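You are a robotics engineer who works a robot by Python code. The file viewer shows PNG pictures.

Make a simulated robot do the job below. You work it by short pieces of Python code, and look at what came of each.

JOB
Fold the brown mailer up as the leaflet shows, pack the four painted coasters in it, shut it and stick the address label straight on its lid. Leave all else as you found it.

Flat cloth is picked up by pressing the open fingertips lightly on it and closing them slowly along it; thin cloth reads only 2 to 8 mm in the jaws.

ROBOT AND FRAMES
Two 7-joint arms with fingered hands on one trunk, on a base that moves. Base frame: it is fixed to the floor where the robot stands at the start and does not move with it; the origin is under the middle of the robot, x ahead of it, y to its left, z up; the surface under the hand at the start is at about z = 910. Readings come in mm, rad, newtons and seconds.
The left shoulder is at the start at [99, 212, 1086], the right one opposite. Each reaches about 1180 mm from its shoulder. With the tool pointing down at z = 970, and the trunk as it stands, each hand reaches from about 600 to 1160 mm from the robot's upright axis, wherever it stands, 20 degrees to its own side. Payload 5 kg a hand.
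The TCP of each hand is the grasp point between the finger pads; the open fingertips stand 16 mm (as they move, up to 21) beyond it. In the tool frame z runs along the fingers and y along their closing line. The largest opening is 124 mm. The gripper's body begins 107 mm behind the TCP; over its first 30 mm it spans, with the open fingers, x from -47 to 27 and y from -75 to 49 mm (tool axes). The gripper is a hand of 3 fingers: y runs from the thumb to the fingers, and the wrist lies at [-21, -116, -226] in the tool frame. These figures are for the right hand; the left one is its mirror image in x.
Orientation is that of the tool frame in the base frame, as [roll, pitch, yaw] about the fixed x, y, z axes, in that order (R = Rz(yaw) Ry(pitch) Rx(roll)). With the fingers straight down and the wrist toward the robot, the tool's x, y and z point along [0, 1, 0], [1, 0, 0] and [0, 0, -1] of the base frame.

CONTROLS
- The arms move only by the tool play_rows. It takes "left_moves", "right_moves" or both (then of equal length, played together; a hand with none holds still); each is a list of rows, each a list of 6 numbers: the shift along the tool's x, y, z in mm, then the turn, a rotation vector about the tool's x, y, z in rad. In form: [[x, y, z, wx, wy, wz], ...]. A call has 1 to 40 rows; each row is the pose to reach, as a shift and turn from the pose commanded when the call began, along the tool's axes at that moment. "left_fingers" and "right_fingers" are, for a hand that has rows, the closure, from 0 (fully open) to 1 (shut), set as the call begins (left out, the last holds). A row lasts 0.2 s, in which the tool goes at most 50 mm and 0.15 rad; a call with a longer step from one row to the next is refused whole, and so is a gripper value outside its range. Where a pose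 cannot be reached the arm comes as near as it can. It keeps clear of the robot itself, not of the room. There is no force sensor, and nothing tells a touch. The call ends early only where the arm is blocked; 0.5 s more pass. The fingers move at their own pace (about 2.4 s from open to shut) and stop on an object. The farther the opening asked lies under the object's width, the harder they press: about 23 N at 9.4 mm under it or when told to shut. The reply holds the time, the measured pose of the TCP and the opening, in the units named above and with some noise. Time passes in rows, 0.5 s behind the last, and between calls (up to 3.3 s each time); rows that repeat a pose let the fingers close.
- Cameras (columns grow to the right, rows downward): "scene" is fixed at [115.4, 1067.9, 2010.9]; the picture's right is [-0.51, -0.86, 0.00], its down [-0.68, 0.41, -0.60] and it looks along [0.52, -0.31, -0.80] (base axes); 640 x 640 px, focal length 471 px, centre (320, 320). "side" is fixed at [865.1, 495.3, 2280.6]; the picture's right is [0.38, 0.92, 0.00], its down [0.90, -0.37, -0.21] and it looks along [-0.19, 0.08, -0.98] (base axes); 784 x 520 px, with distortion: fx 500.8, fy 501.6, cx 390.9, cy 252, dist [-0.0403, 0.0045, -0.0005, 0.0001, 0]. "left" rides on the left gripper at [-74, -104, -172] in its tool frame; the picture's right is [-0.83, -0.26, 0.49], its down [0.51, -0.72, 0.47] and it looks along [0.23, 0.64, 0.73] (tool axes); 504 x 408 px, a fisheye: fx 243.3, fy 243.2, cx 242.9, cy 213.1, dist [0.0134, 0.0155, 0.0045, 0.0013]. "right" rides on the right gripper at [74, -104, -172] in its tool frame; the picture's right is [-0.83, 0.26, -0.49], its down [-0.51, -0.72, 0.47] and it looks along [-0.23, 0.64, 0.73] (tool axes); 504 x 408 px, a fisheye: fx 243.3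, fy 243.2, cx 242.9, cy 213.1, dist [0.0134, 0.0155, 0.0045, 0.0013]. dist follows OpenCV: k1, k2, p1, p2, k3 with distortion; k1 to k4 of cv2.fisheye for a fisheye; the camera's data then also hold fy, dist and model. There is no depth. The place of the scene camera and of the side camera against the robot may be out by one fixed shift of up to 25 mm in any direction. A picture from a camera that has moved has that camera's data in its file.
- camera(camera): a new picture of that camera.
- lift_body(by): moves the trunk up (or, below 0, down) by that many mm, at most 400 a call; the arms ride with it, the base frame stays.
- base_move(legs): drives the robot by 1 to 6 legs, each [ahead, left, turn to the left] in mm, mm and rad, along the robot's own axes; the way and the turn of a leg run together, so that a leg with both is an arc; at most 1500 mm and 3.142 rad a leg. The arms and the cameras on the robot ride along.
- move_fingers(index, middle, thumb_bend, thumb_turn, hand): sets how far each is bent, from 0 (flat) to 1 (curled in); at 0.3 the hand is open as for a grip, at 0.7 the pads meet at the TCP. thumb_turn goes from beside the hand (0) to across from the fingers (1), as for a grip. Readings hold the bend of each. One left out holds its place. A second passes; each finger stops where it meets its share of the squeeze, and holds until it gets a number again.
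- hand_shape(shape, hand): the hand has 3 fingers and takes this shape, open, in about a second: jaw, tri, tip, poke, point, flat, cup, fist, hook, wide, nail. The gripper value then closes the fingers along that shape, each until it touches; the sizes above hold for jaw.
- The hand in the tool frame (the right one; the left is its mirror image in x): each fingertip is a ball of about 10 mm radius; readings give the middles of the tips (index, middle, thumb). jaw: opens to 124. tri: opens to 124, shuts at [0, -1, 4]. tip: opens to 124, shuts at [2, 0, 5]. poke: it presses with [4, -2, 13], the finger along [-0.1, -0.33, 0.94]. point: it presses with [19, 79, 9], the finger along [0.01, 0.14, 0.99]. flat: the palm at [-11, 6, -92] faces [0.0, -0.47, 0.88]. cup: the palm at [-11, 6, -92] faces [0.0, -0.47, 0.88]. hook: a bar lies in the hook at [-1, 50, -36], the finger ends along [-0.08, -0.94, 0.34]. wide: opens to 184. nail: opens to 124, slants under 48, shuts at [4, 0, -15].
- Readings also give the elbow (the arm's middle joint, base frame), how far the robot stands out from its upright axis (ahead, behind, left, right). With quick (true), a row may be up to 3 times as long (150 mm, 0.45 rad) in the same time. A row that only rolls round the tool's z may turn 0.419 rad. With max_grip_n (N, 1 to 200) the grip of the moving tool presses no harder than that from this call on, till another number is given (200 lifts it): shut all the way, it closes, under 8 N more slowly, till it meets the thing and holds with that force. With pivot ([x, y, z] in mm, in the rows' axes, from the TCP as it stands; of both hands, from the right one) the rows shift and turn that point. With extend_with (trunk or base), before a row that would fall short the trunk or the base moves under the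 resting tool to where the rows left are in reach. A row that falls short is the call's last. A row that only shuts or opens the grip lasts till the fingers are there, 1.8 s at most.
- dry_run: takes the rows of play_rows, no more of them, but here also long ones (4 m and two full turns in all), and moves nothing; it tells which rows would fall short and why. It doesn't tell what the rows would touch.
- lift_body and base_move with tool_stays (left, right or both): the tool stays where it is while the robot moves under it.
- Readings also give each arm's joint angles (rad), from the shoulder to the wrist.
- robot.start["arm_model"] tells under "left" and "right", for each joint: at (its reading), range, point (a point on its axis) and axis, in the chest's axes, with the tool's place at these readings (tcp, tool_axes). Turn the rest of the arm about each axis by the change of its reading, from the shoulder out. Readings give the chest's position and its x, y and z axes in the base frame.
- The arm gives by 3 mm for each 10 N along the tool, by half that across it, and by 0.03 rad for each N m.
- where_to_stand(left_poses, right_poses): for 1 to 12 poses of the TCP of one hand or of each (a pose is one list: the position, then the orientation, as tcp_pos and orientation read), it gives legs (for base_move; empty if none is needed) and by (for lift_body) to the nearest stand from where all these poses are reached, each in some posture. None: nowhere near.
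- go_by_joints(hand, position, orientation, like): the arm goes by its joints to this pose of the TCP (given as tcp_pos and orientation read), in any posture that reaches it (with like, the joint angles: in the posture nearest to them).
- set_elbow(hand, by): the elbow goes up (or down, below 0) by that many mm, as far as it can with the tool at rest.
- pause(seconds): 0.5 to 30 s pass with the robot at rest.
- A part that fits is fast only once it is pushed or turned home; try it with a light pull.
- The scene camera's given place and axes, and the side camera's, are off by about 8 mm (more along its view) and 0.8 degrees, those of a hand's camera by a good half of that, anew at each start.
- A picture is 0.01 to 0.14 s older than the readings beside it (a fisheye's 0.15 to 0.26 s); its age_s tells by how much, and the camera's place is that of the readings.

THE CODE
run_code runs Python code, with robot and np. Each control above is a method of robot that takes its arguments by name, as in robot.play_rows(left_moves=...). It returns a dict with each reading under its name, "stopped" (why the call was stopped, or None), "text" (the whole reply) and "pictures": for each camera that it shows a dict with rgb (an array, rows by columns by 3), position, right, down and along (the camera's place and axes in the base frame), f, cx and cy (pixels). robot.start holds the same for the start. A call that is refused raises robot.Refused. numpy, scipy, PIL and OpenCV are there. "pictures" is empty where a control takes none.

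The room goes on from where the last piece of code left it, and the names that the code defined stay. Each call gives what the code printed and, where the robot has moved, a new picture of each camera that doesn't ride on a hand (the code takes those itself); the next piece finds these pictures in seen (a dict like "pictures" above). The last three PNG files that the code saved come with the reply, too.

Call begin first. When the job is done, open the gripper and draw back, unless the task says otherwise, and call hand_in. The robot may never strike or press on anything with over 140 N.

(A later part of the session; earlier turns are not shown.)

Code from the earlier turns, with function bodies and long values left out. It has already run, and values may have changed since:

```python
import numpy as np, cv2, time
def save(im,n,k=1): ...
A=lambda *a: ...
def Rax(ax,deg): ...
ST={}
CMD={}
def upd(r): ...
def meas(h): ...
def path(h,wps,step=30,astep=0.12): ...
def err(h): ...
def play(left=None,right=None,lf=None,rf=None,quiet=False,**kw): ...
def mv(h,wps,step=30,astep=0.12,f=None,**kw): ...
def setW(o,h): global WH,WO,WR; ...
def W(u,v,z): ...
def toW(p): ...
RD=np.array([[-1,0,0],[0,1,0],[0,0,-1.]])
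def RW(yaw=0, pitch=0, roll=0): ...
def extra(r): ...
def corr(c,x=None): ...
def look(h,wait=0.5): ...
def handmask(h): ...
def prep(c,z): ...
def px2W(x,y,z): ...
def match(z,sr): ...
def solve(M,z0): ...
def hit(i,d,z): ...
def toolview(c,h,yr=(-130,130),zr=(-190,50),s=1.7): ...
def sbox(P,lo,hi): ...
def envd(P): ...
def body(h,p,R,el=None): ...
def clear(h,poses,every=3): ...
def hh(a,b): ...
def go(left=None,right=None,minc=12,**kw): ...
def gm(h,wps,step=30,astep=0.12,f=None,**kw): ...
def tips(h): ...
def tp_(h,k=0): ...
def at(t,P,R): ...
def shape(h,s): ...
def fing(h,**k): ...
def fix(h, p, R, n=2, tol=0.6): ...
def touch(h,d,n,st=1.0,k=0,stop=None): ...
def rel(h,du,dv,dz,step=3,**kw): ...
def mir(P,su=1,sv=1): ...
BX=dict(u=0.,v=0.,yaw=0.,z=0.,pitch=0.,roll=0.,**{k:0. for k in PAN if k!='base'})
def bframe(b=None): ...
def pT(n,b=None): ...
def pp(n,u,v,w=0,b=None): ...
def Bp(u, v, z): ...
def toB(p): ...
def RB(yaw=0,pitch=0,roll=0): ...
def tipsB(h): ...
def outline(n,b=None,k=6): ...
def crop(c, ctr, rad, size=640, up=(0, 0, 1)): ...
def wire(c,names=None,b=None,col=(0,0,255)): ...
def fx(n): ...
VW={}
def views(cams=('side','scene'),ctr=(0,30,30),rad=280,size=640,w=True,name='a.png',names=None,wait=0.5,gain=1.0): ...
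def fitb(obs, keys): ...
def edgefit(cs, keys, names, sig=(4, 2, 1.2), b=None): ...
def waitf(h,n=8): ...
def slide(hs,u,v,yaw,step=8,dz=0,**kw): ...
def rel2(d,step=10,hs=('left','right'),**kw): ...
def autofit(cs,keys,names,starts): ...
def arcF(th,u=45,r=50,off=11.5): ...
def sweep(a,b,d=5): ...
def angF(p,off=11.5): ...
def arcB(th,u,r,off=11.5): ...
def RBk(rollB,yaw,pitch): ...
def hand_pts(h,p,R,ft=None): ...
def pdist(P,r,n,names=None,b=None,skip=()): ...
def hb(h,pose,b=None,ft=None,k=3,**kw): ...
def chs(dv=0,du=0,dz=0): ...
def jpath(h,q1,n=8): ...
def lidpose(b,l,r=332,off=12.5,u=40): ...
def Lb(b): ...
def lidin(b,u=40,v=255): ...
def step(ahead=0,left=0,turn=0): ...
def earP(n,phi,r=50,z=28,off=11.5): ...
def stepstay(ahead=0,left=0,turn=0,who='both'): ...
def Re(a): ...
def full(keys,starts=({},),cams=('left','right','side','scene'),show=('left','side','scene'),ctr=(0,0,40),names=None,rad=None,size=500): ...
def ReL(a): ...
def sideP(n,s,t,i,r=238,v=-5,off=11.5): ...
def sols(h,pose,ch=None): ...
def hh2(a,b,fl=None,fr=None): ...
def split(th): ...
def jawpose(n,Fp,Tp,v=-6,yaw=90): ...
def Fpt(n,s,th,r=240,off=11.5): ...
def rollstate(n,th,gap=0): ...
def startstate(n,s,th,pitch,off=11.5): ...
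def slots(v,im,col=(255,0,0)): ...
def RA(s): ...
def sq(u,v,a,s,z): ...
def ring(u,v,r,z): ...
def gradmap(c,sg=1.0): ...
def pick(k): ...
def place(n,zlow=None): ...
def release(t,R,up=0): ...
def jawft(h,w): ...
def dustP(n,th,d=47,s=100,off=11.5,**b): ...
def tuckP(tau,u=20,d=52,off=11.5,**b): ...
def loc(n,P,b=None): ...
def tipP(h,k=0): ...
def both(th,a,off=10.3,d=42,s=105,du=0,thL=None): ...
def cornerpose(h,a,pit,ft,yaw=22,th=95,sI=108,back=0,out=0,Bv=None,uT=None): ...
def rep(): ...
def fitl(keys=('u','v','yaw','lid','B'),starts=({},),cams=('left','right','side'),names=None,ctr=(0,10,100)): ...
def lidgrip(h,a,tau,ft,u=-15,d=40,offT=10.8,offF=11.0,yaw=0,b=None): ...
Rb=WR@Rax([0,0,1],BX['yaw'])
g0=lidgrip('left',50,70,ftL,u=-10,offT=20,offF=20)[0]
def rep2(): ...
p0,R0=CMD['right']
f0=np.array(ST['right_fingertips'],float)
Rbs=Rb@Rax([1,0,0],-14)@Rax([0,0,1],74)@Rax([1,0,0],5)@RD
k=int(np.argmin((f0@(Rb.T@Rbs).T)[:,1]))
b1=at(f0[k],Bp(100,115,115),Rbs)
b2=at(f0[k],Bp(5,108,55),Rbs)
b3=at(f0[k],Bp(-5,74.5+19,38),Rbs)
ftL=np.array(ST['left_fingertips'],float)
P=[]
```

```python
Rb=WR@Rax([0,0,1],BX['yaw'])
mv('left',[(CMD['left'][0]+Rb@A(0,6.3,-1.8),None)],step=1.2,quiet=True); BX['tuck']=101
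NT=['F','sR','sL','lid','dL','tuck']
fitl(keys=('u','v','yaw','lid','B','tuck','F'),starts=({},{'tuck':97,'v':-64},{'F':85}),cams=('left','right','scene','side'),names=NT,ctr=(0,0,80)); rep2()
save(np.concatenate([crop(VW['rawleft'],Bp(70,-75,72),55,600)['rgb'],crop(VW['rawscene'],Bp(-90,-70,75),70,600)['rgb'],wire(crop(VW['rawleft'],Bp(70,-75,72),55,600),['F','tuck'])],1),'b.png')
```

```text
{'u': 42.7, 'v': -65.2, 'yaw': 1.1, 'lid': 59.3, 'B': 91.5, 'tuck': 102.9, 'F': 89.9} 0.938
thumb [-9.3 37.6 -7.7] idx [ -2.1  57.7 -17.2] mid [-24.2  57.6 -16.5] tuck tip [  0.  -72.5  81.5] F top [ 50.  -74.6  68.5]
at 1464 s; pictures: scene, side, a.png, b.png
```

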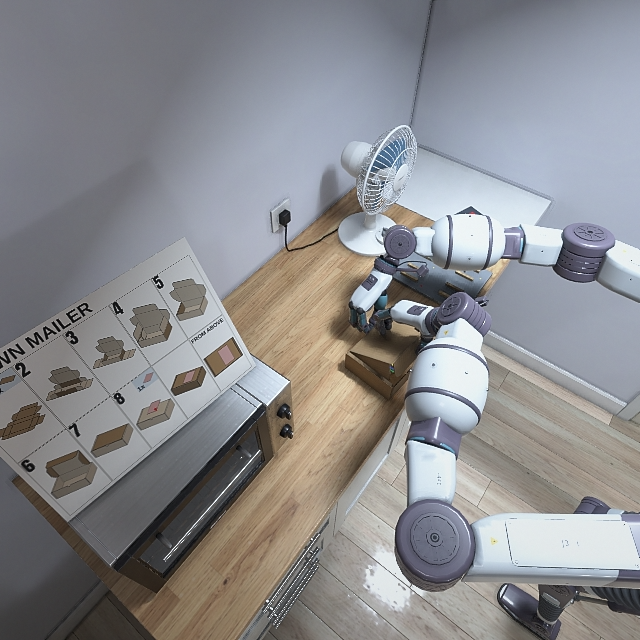

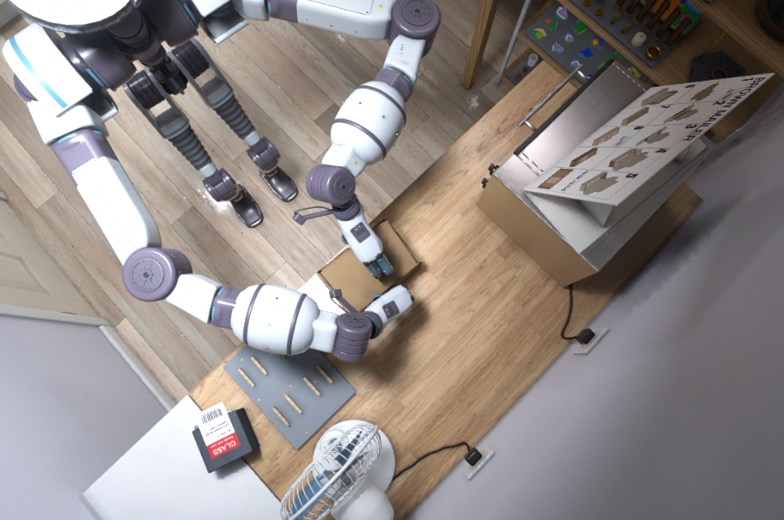

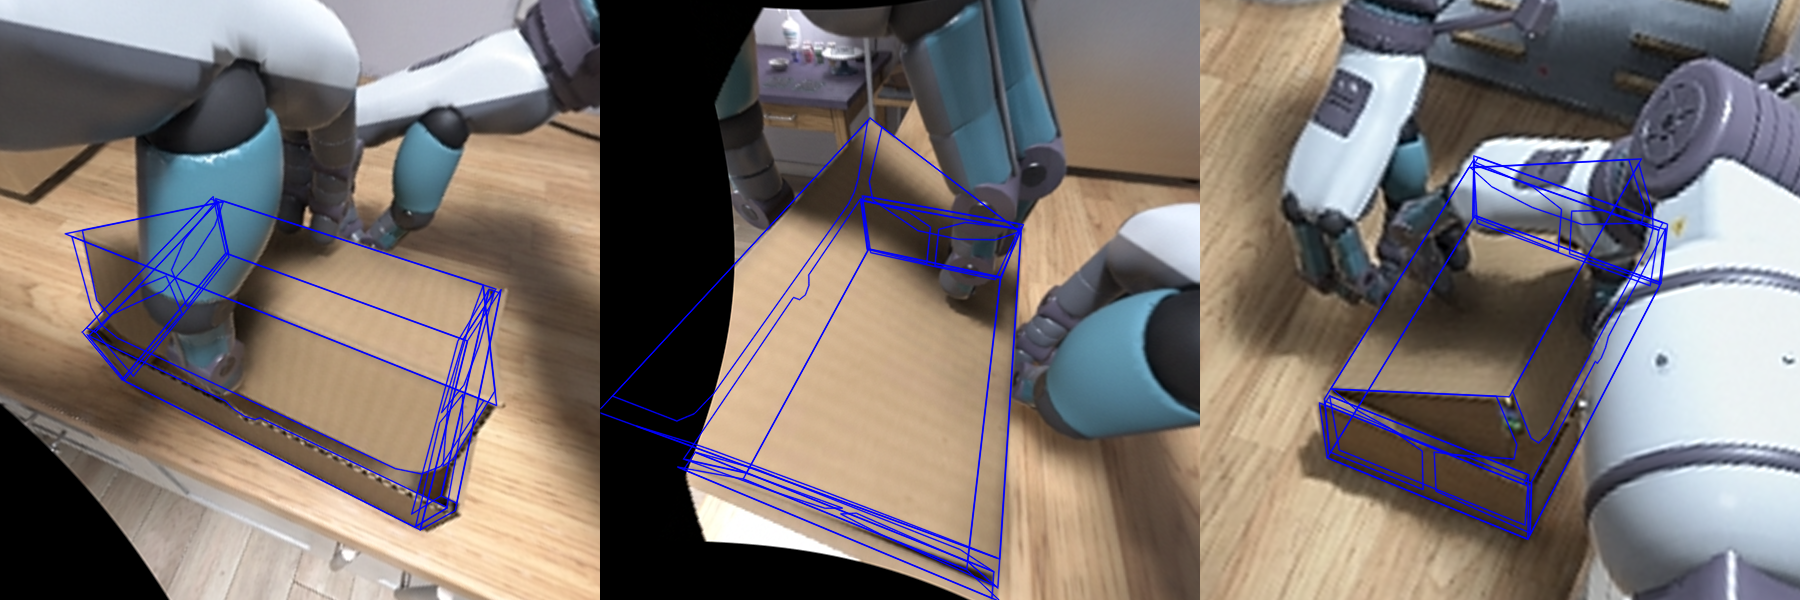

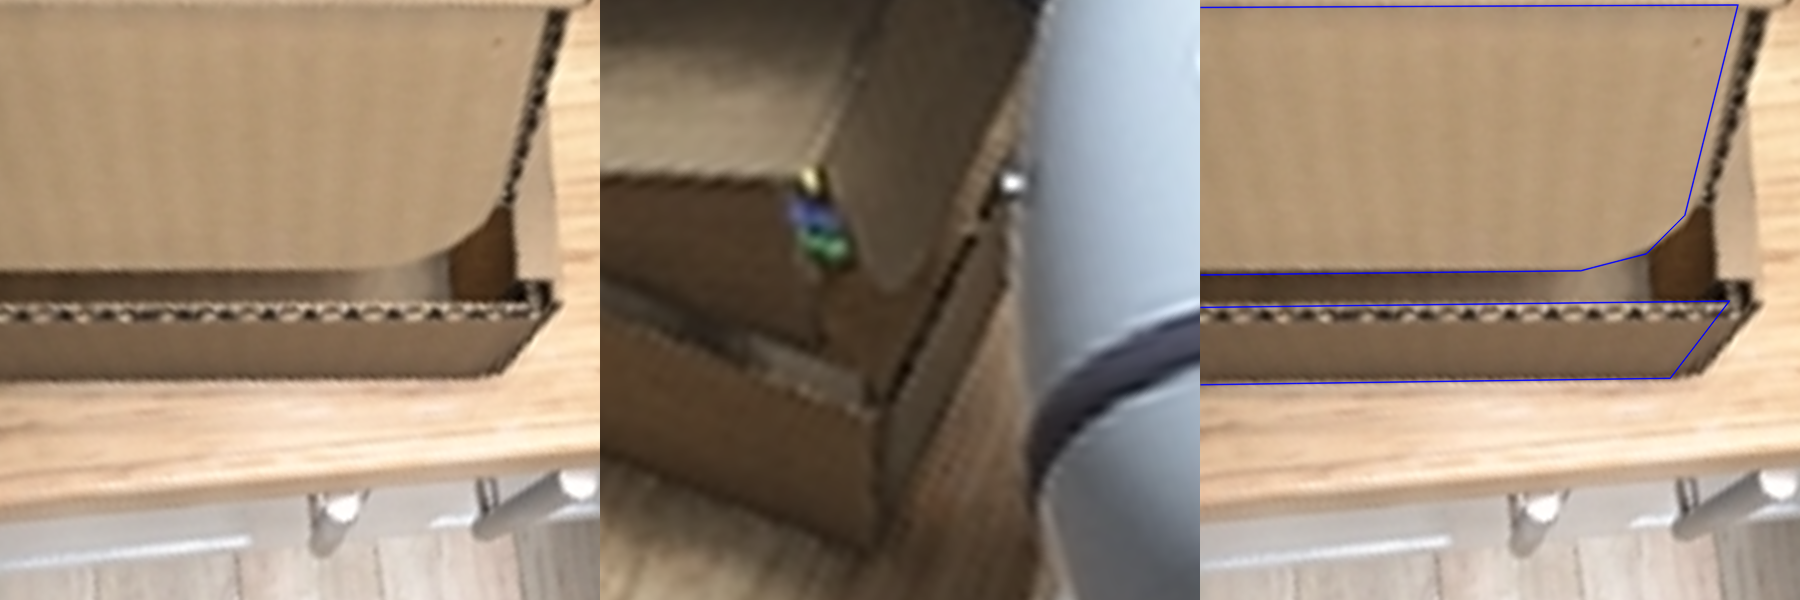

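```python
def rotabout(pose,c,deg,ax=None):
    D=Rax(Rb[:,0] if ax is None else ax,deg); return (c+D@(pose[0]-c),D@pose[1])
Rb=WR@Rax([0,0,1],BX['yaw']); hinge=pp('lid',0,142.5)
c0=CMD['left']; T=c0[0]+c0[1]@tp_('left',2)
P=[]
for f in np.linspace(0,1,13)[1:]:
    x=rotabout(c0,T,-3.0*min(1,f*3)); x=rotabout(x,hinge,8.5*f); P.append((x[0]+Rb@A(0,0.8*min(1,2*f),0),x[1]))
print(toB(P[-1][0]+P[-1][1]@tp_('left',2)).round(1),hh(P[-1],CMD['right']))
go(left=P); BX['lid']+=8
fitl(keys=('u','v','yaw','lid','B','tuck','F'),starts=({},{'lid':BX['lid']-4},{'F':86}),cams=('left','right','scene','side'),names=NT,ctr=(0,0,80)); rep2()
save(np.concatenate([crop(VW['rawleft'],Bp(70,-75,72),55,600)['rgb'],crop(VW['rawscene'],Bp(-90,-70,75),70,600)['rgb']],1),'b.png')
```

```text
[ -9.7 -75.6  84.1] (67, 'knuckle', 'cam')
left t 1466.5 err [-1.8  0.2  1.4] [-0.1 -0.   0.4] w 85.1 q [ 1.74  0.83 -1.45  2.05  0.64 -1.35  1.32] elb [ 147.  833. 1204.]
{'u': 43.0, 'v': -65.0, 'yaw': 0.8, 'lid': 64.1, 'B': 93.9, 'tuck': 101.2, 'F': 87.2} 0.969
thumb [-9.9 40.3 -3.9] idx [ -3.2  53.2 -13. ] mid [-25.3  53.1 -12.2] tuck tip [ -0.  -77.6  63.3] F top [ 50.  -77.7  68.4]
at 1467 s; pictures: scene, side, a.png, b.png
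```

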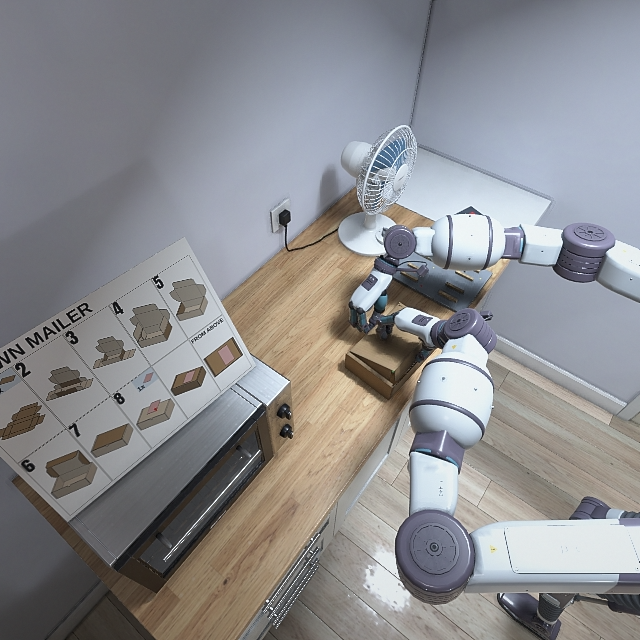

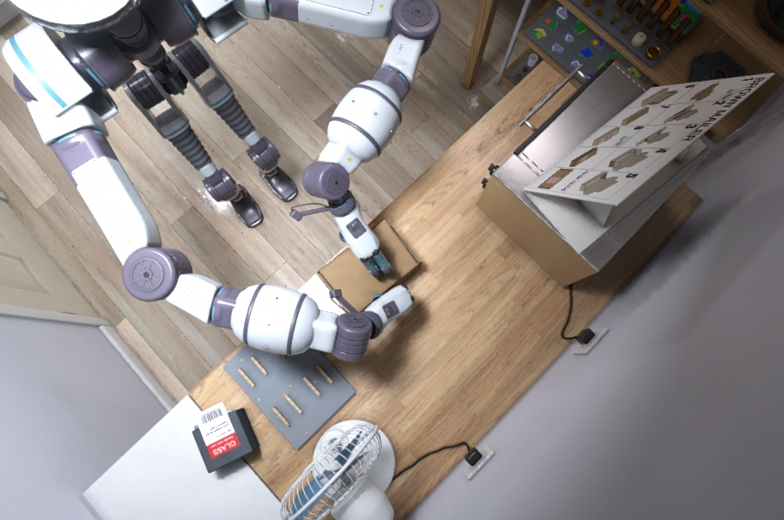

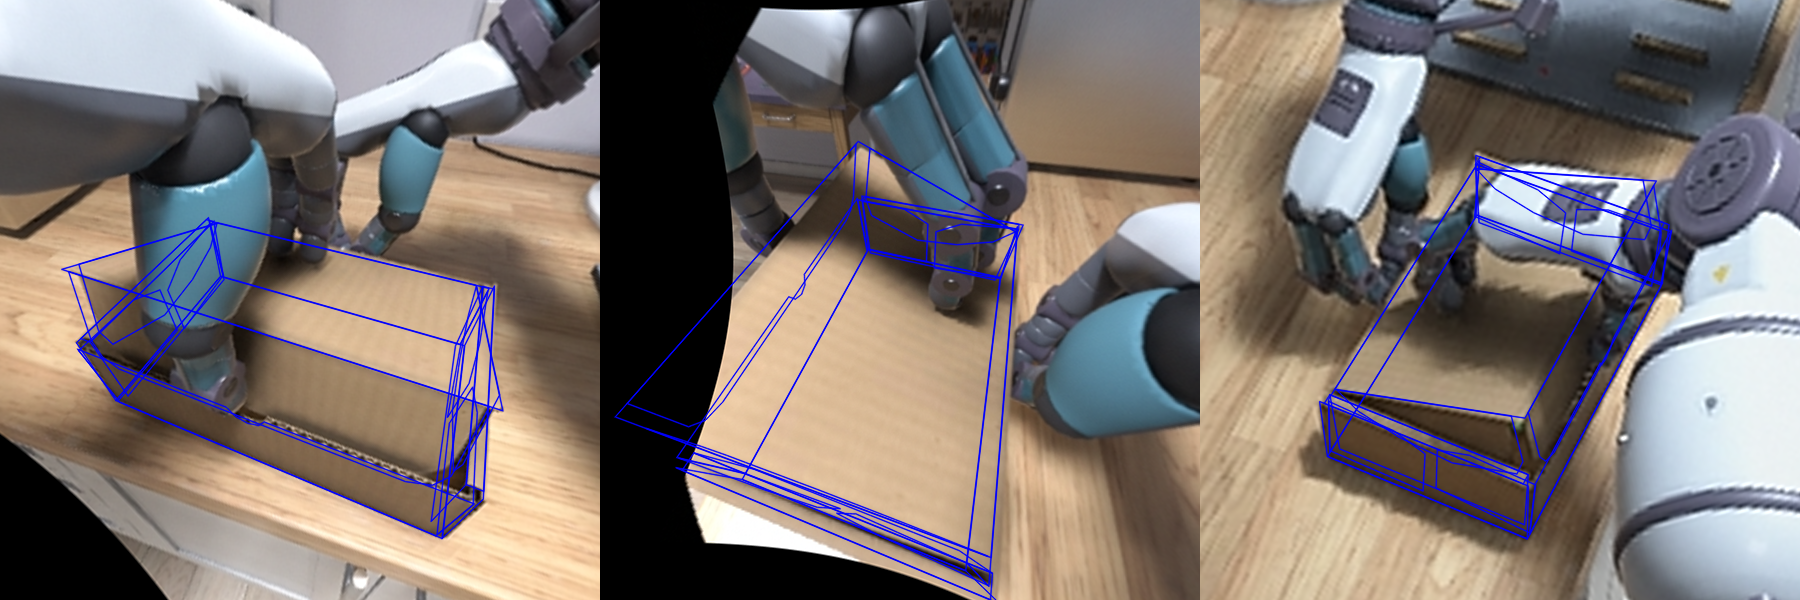

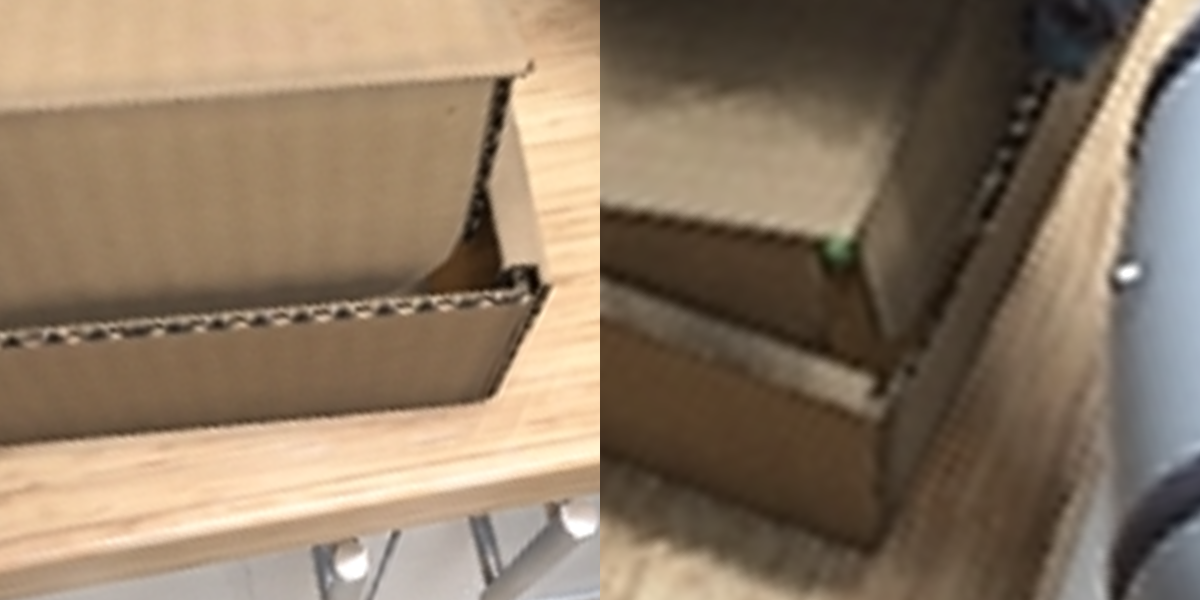

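```python
BX.update(B=91.5,lid=67.5,tuck=103,F=87)
hinge=pp('lid',0,142.5); c0=CMD['left']; I=c0[0]+c0[1]@tp_('left',0)
print(loc('lid',tipP('left',0)).round(1))
P=[]
for f in np.linspace(0,1,5)[1:]:
    x=rotabout(c0,I,-5*f); x=rotabout(x,hinge,4*f); P.append((x[0]+Rb@A(0,-4*f,0),x[1]))
go(left=P,lf=1-94/124,quiet=True); waitf('left',3); print(tipsB('left'))
c0=CMD['left']; I=c0[0]+c0[1]@tp_('left',0)
P=[rotabout(rotabout(c0,I,-13*f),hinge,12*f) for f in np.linspace(0,1,9)[1:]]
go(left=P); BX.update(lid=78,tuck=96)
fitl(keys=('u','v','yaw','lid','B','F'),starts=({},{'lid':72},{'lid':75,'B':88}),cams=('left','right','scene','side'),names=['F','sR','sL','lid'],ctr=(0,0,70)); rep2()
save(np.concatenate([crop(VW['rawleft'],Bp(70,-75,72),55,600)['rgb'],crop(VW['rawscene'],Bp(-90,-30,75),90,600)['rgb']],1),'b.png')
```

```text
[ -3.2 198.  -12.8]
[[ -3.3  26.5  99. ]
 [-27.9  26.8  99.1]
 [-10.3 -86.7  83.6]]
left t 1471.3 err [-0.3  1.7  1.7] [ 0.3 -1.1  0.4] w 94.9 q [ 1.72  0.83 -1.45  2.06  0.64 -1.36  1.32] elb [ 147.  832. 1203.]
{'u': 44.7, 'v': -66.9, 'yaw': 1.0, 'lid': 79.6, 'B': 90.9, 'F': 87.3} 1.006
thumb [-12.1  19.6 -17.6] idx [ -4.9  51.5 -11.6] mid [-28.   53.  -12.1] tuck tip [  0.  -74.8  31.8] F top [ 50.  -77.6  68.4]
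at 1472 s; pictures: scene, side, a.png, b.png
```

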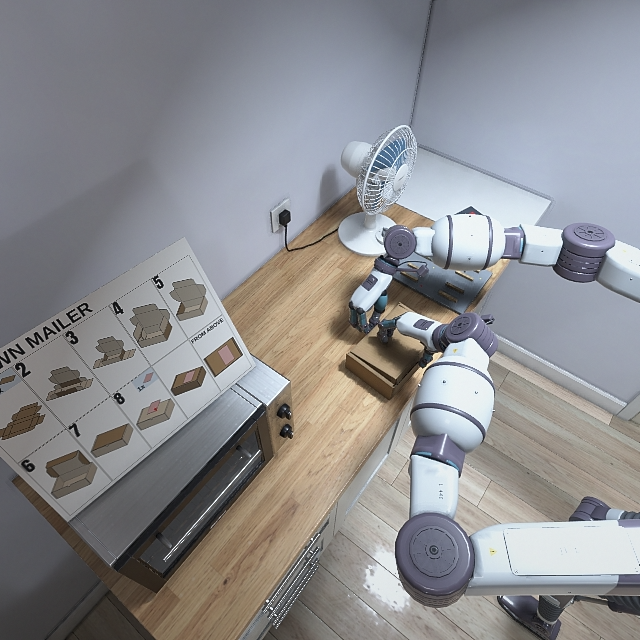

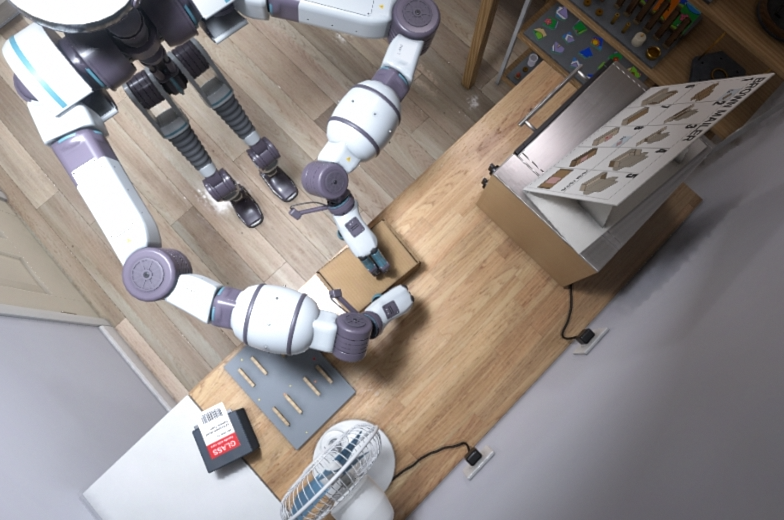

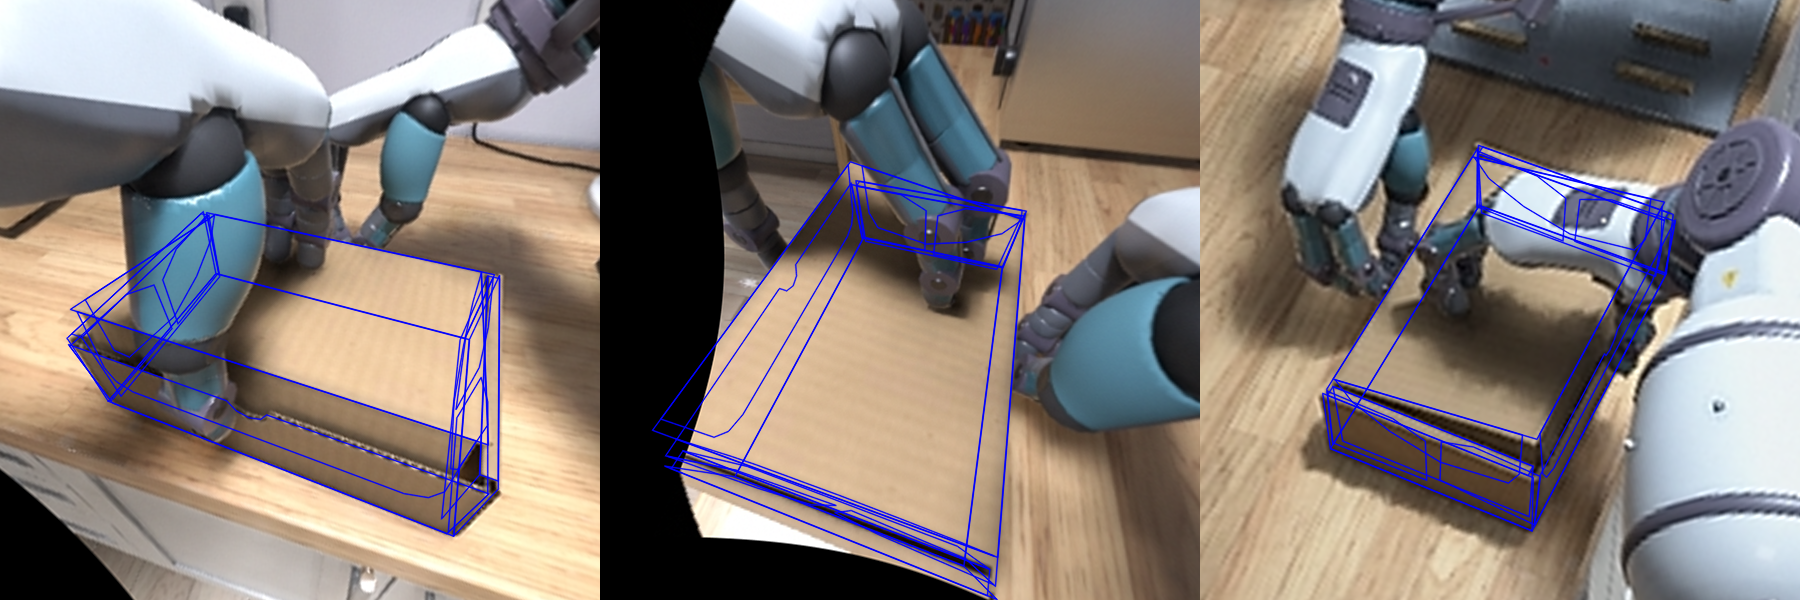

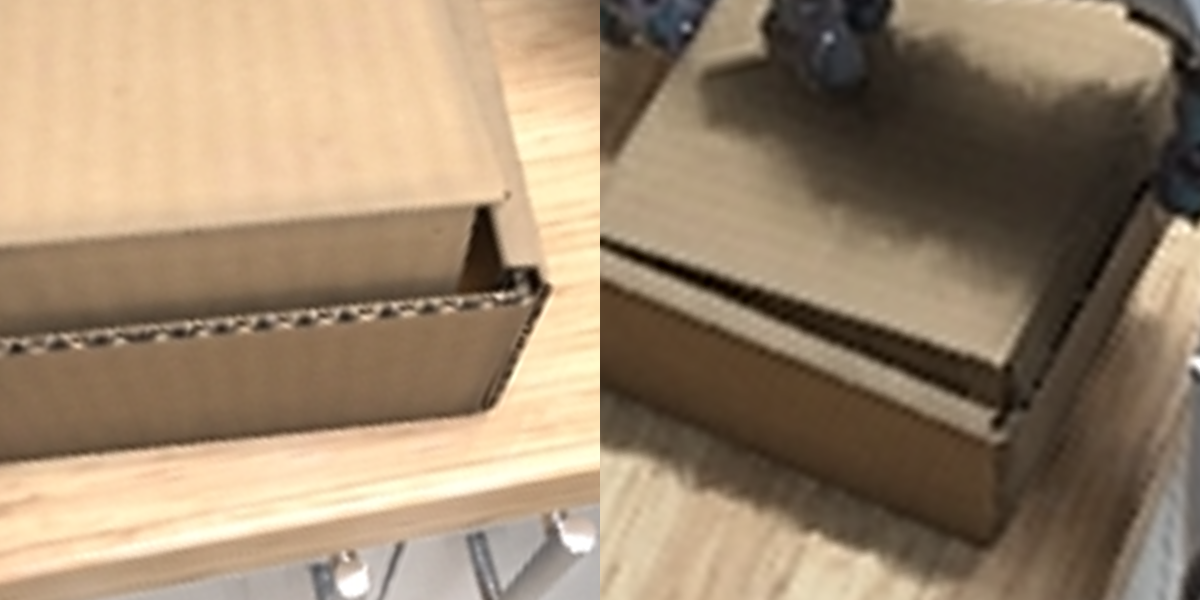

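```python
hinge=pp('lid',0,142.5); c0=CMD['left']; I=c0[0]+c0[1]@tp_('left',0)
P=[rotabout(rotabout(c0,I,-13*f),hinge,11.5*f) for f in np.linspace(0,1,9)[1:]]
go(left=P); print(tipsB('left'))
P=path('right',[(CMD['right'][0]+Rb@A(5,14,10),None),at(f0[0],Bp(60,115,110),Rbs),(Bp(190,40,170),RB(45,15)),(Bp(230,-60,130),RB(40,25))],step=14)
print(min(hb('right',x,k=1) for x in P[1:]),min(hh(CMD['left'],x) for x in P)); go(right=P,quiet=True)
BX.update(lid=89,tuck=88)
fitl(keys=('u','v','yaw','lid','B','F'),starts=({},{'lid':86},{'lid':91,'B':88}),cams=('left','right','scene','side'),names=['F','sR','sL','lid'],ctr=(0,0,50)); rep2()
v1=crop(VW['rawright'],Bp(40,-40,65),110,600)['rgb']
mv('left',[(CMD['left'][0]+A(0,0,8),None)],step=2,quiet=True); gm('left',[(CMD['left'][0]+A(0,0,40),None)],step=10,quiet=True); upd(robot.pause(seconds=2))
fitl(keys=('u','v','yaw','lid','B','F'),starts=({},{'lid':84},{'lid':91,'B':88}),cams=('left','right','scene','side'),names=['F','sR','sL','lid'],ctr=(0,0,50))
save(np.concatenate([v1,crop(VW['rawright'],Bp(40,-40,65),110,600)['rgb']],1),'b.png')
```

```text
left t 1473.9 err [-1.2  1.3  1.4] [ 0.4 -1.   0.2] w 95.3 q [ 1.74  0.83 -1.47  2.05  0.66 -1.35  1.32] elb [ 146.  833. 1201.]
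[[ -4.8  21.1  78.8]
 [-27.9  19.8  79.7]
 [-12.2 -93.6  67.6]]
[(14, 'B', 'idx_tip')] (83, 'knuckle', 'cam')
{'u': 45.6, 'v': -66.6, 'yaw': 1.2, 'lid': 90.2, 'B': 91.0, 'F': 89.6} 1.169
thumb [-11.   -3.6 -19.8] idx [ -3.4  51.3 -13. ] mid [-27.2  52.  -13.9] tuck tip [ -0.  -74.    4.3] F top [ 50.  -75.   68.5]
{'u': 46.2, 'v': -67.8, 'yaw': 0.8, 'lid': 90.5, 'B': 91.2, 'F': 87.6} 1.176
at 1486 s; pictures: scene, side, a.png, b.png
```

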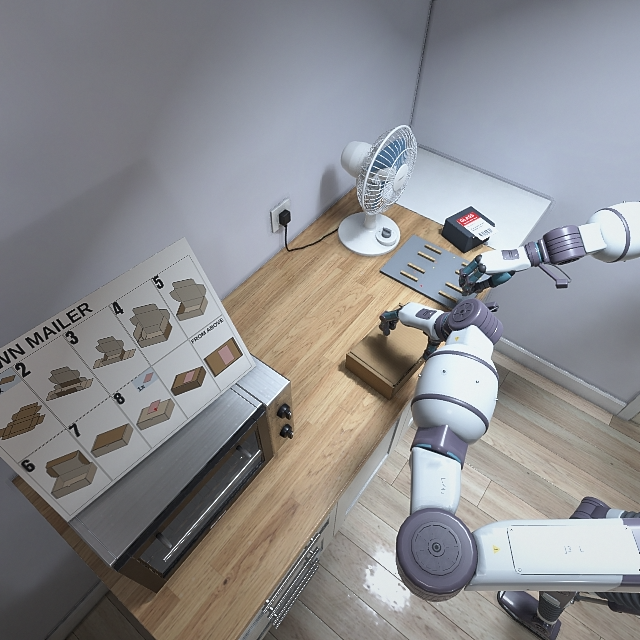

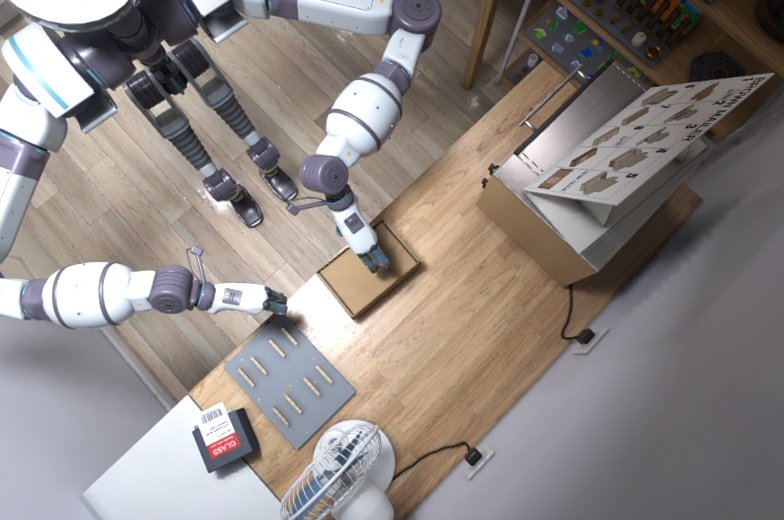

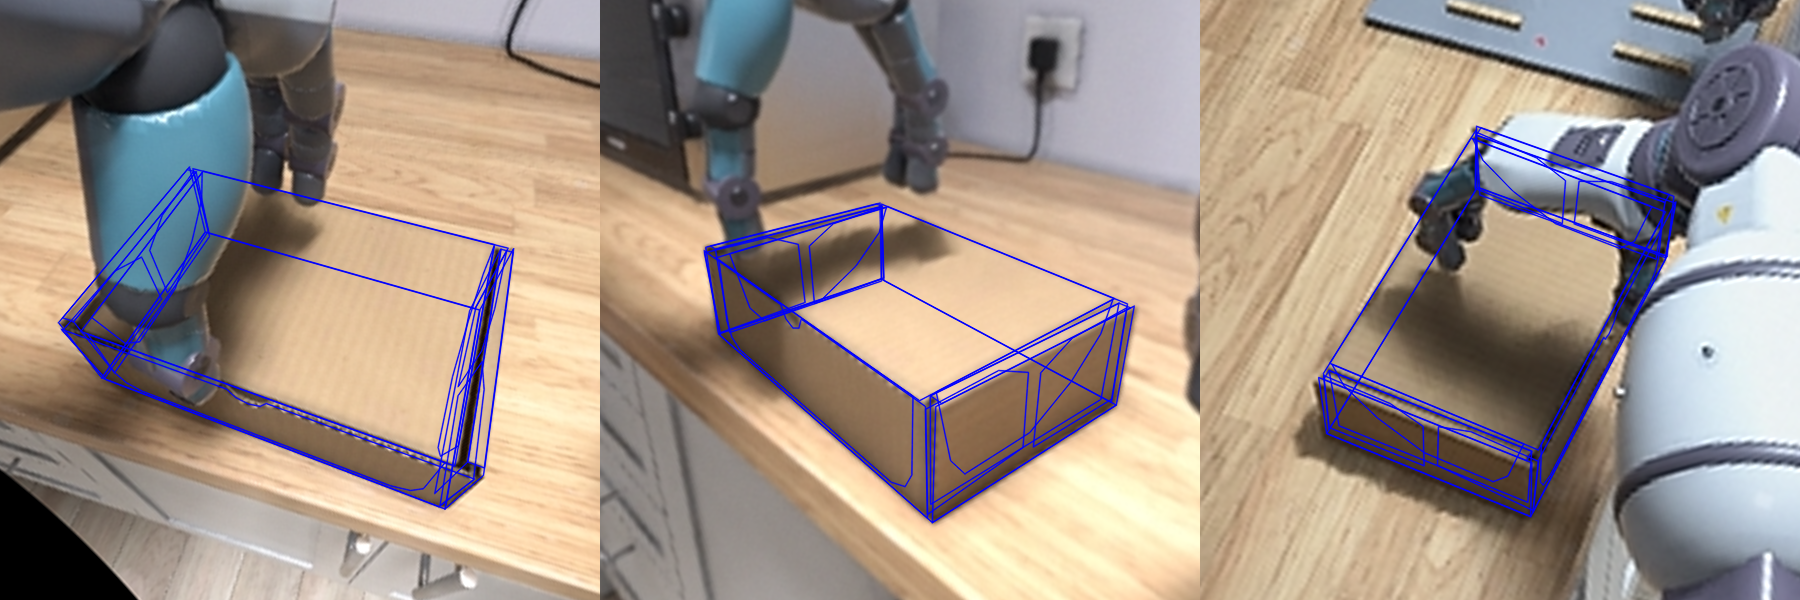

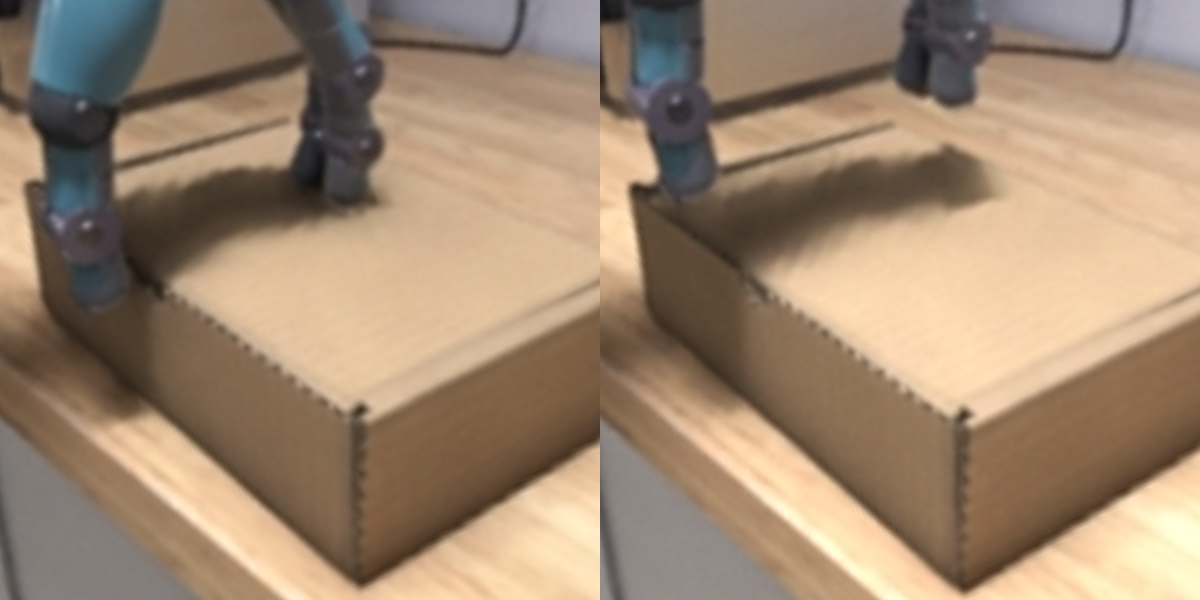

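```python
Rb=WR@Rax([0,0,1],BX['yaw']); ftL=np.array(ST['left_fingertips'],float); Rp=RB(0,20)
w1=at(ftL[2],Bp(0,-100,100),Rp); w2=at(ftL[2],Bp(0,-97,52),Rp); w3=at(ftL[2],Bp(0,-87,52),Rp)
P=path('left',[w1,w2,w3],step=10); print([hb('left',x,k=2) for x in (w2,w3)]); go(left=P,quiet=True)
gm('left',[at(ftL[2],Bp(0,-87+45,52),Rp)],step=4,quiet=True)
gm('left',[(CMD['left'][0]+Rb@A(0,-14,3),None),(CMD['left'][0]+Rb@A(0,-16,70),None),(Bp(-110,-60,200),RB(-15,12))],step=15,quiet=True)
BX['v']+=44
gm('right',[(W(470,-120,190),RW(10,15)),(W(620,-90,170),RW(0,15))],f=1-60/124,quiet=True)
fitl(keys=('u','v','yaw','lid','B','F'),starts=({},{'yaw':4},{'yaw':-3}),cams=('left','scene','side'),names=['F','sR','sL','lid'],ctr=(0,0,50))
cA=look('right'); save(np.concatenate([cv2.resize(cA['rgb'],(865,700)),crop(cA,W(595,0,80),130,700)['rgb']],1),'b.png')
```

```text
[[(9, 'F', 'thb_tip'), (11, 'lid', 'idx_tip')], [(-1, 'F', 'thb_tip'), (2, 'tuck', 'thb_tip')]]
{'u': 43.8, 'v': -23.9, 'yaw': 1.3, 'lid': 91.7, 'B': 90.5, 'F': 88.2} 0.918
at 1500 s; pictures: scene, side, a.png, b.png
```

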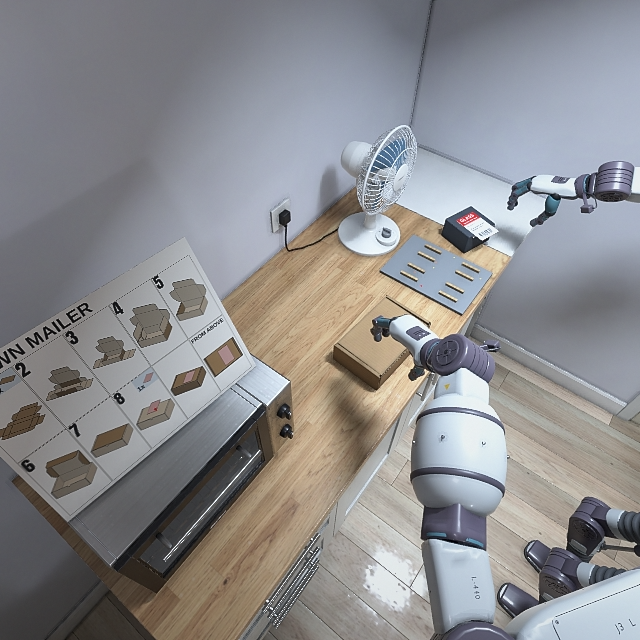

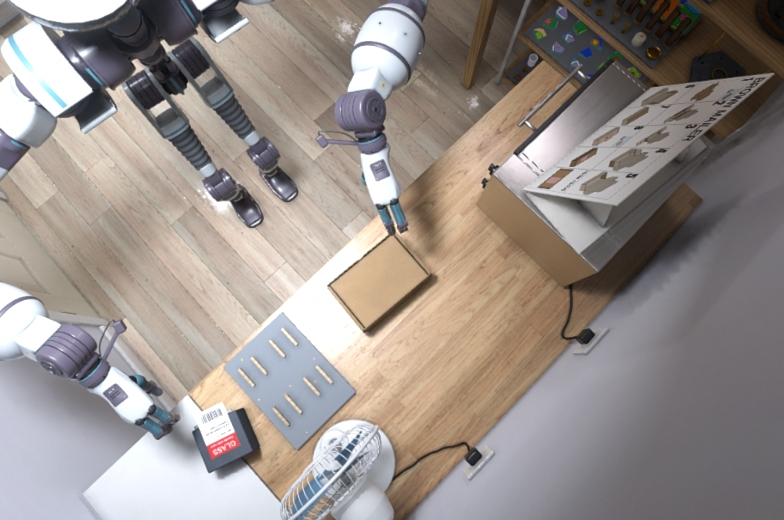

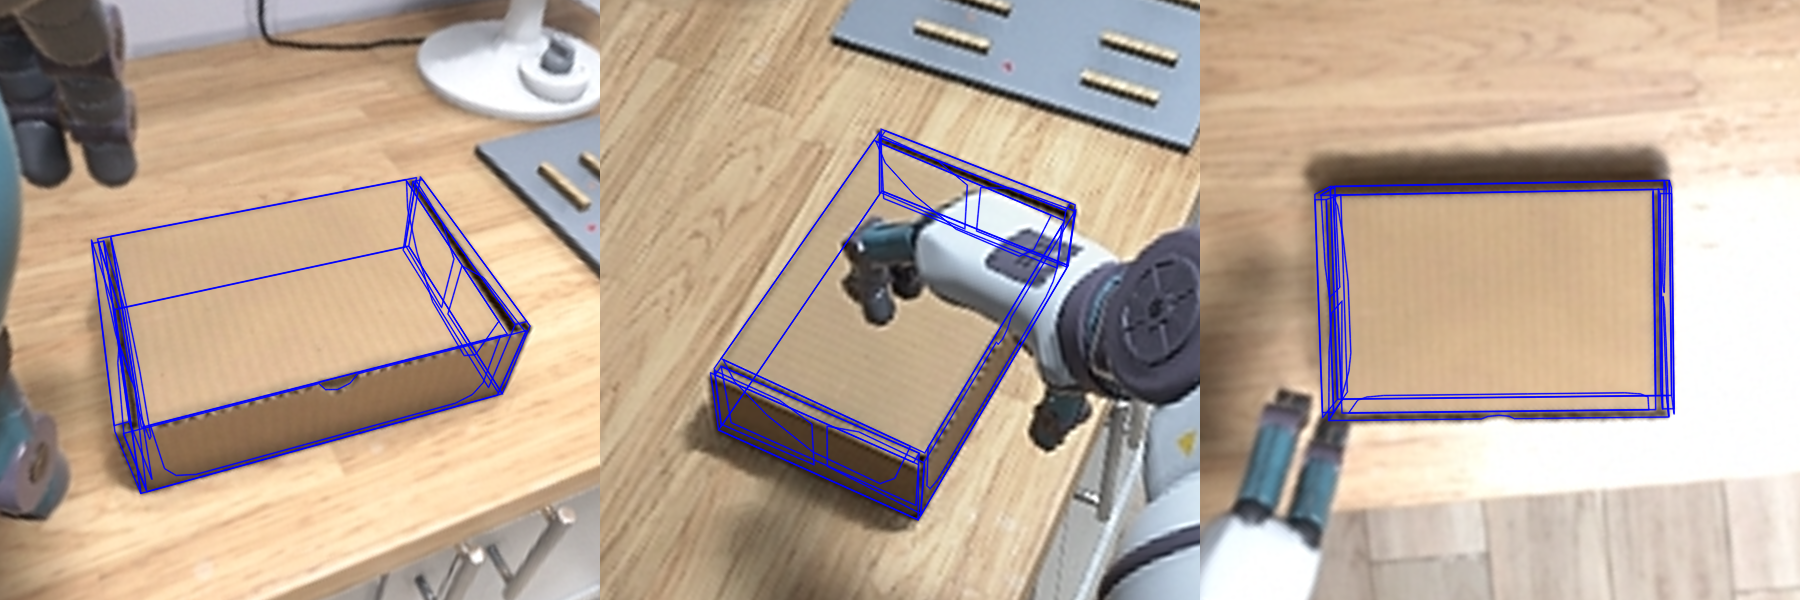

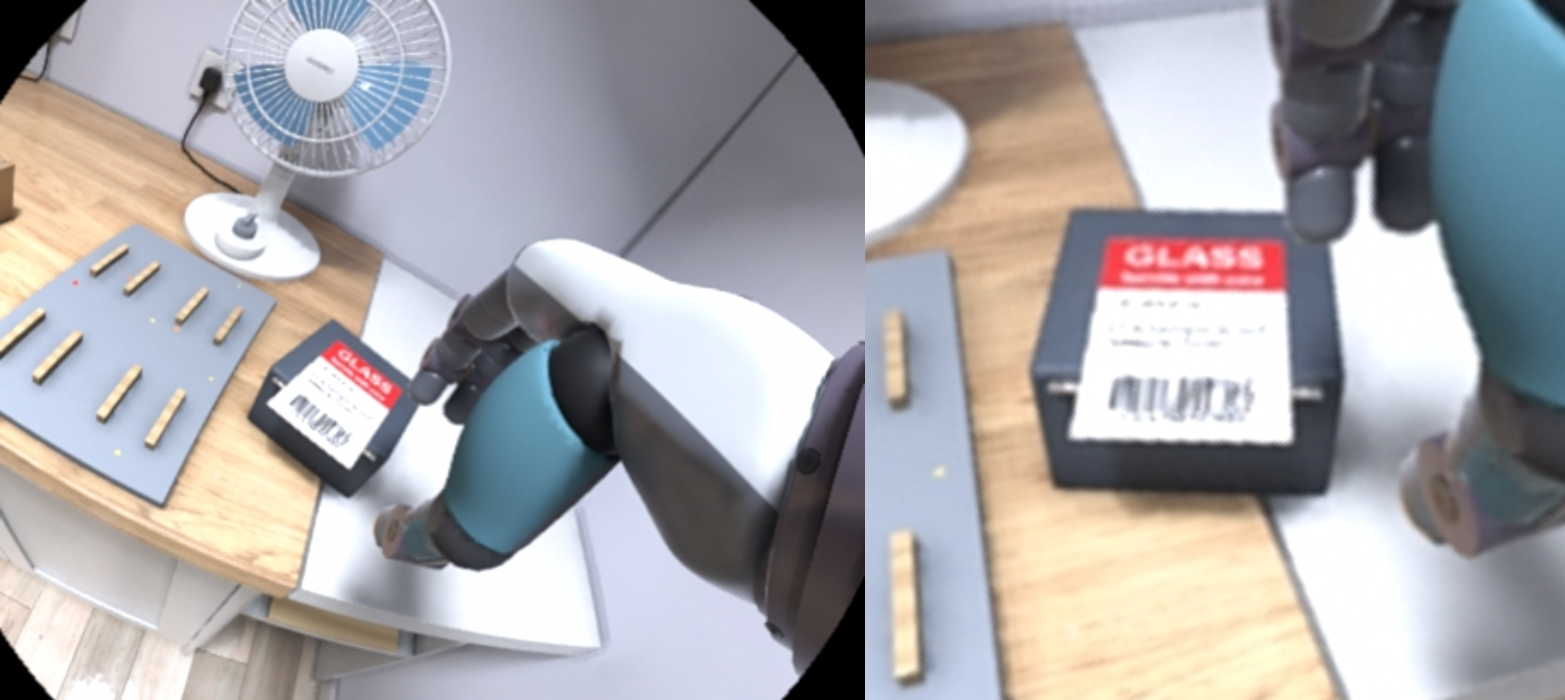

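```python
gm('right',[(W(520,-130,130),RW(-5,35))],quiet=True); cB=look('right')
gm('right',[(W(450,-40,110),RW(-35,30))],quiet=True); cC=look('right')
gm('right',[(W(520,-60,200),RW(0,10)),(W(690,10,190),RW(15,0))],quiet=True); cD=look('right')
VD={k:crop(c,W(597,5,75),100,600) for k,c in (('A',cA),('B',cB),('C',cC),('D',cD))}
save(np.concatenate([np.concatenate([VD[k]['rgb'] for k in 'AB'],1),np.concatenate([VD[k]['rgb'] for k in 'CD'],1)],0),'a.png')
print({k:toW(VD[k]['position']).round() for k in VD})
```

```text
{'A': array([ 551., -234.,  304.]), 'B': array([ 435., -305.,  208.]), 'C': array([ 295., -142.,  202.]), 'D': array([ 651., -109.,  360.])}
at 1508 s; pictures: scene, side, a.png
```

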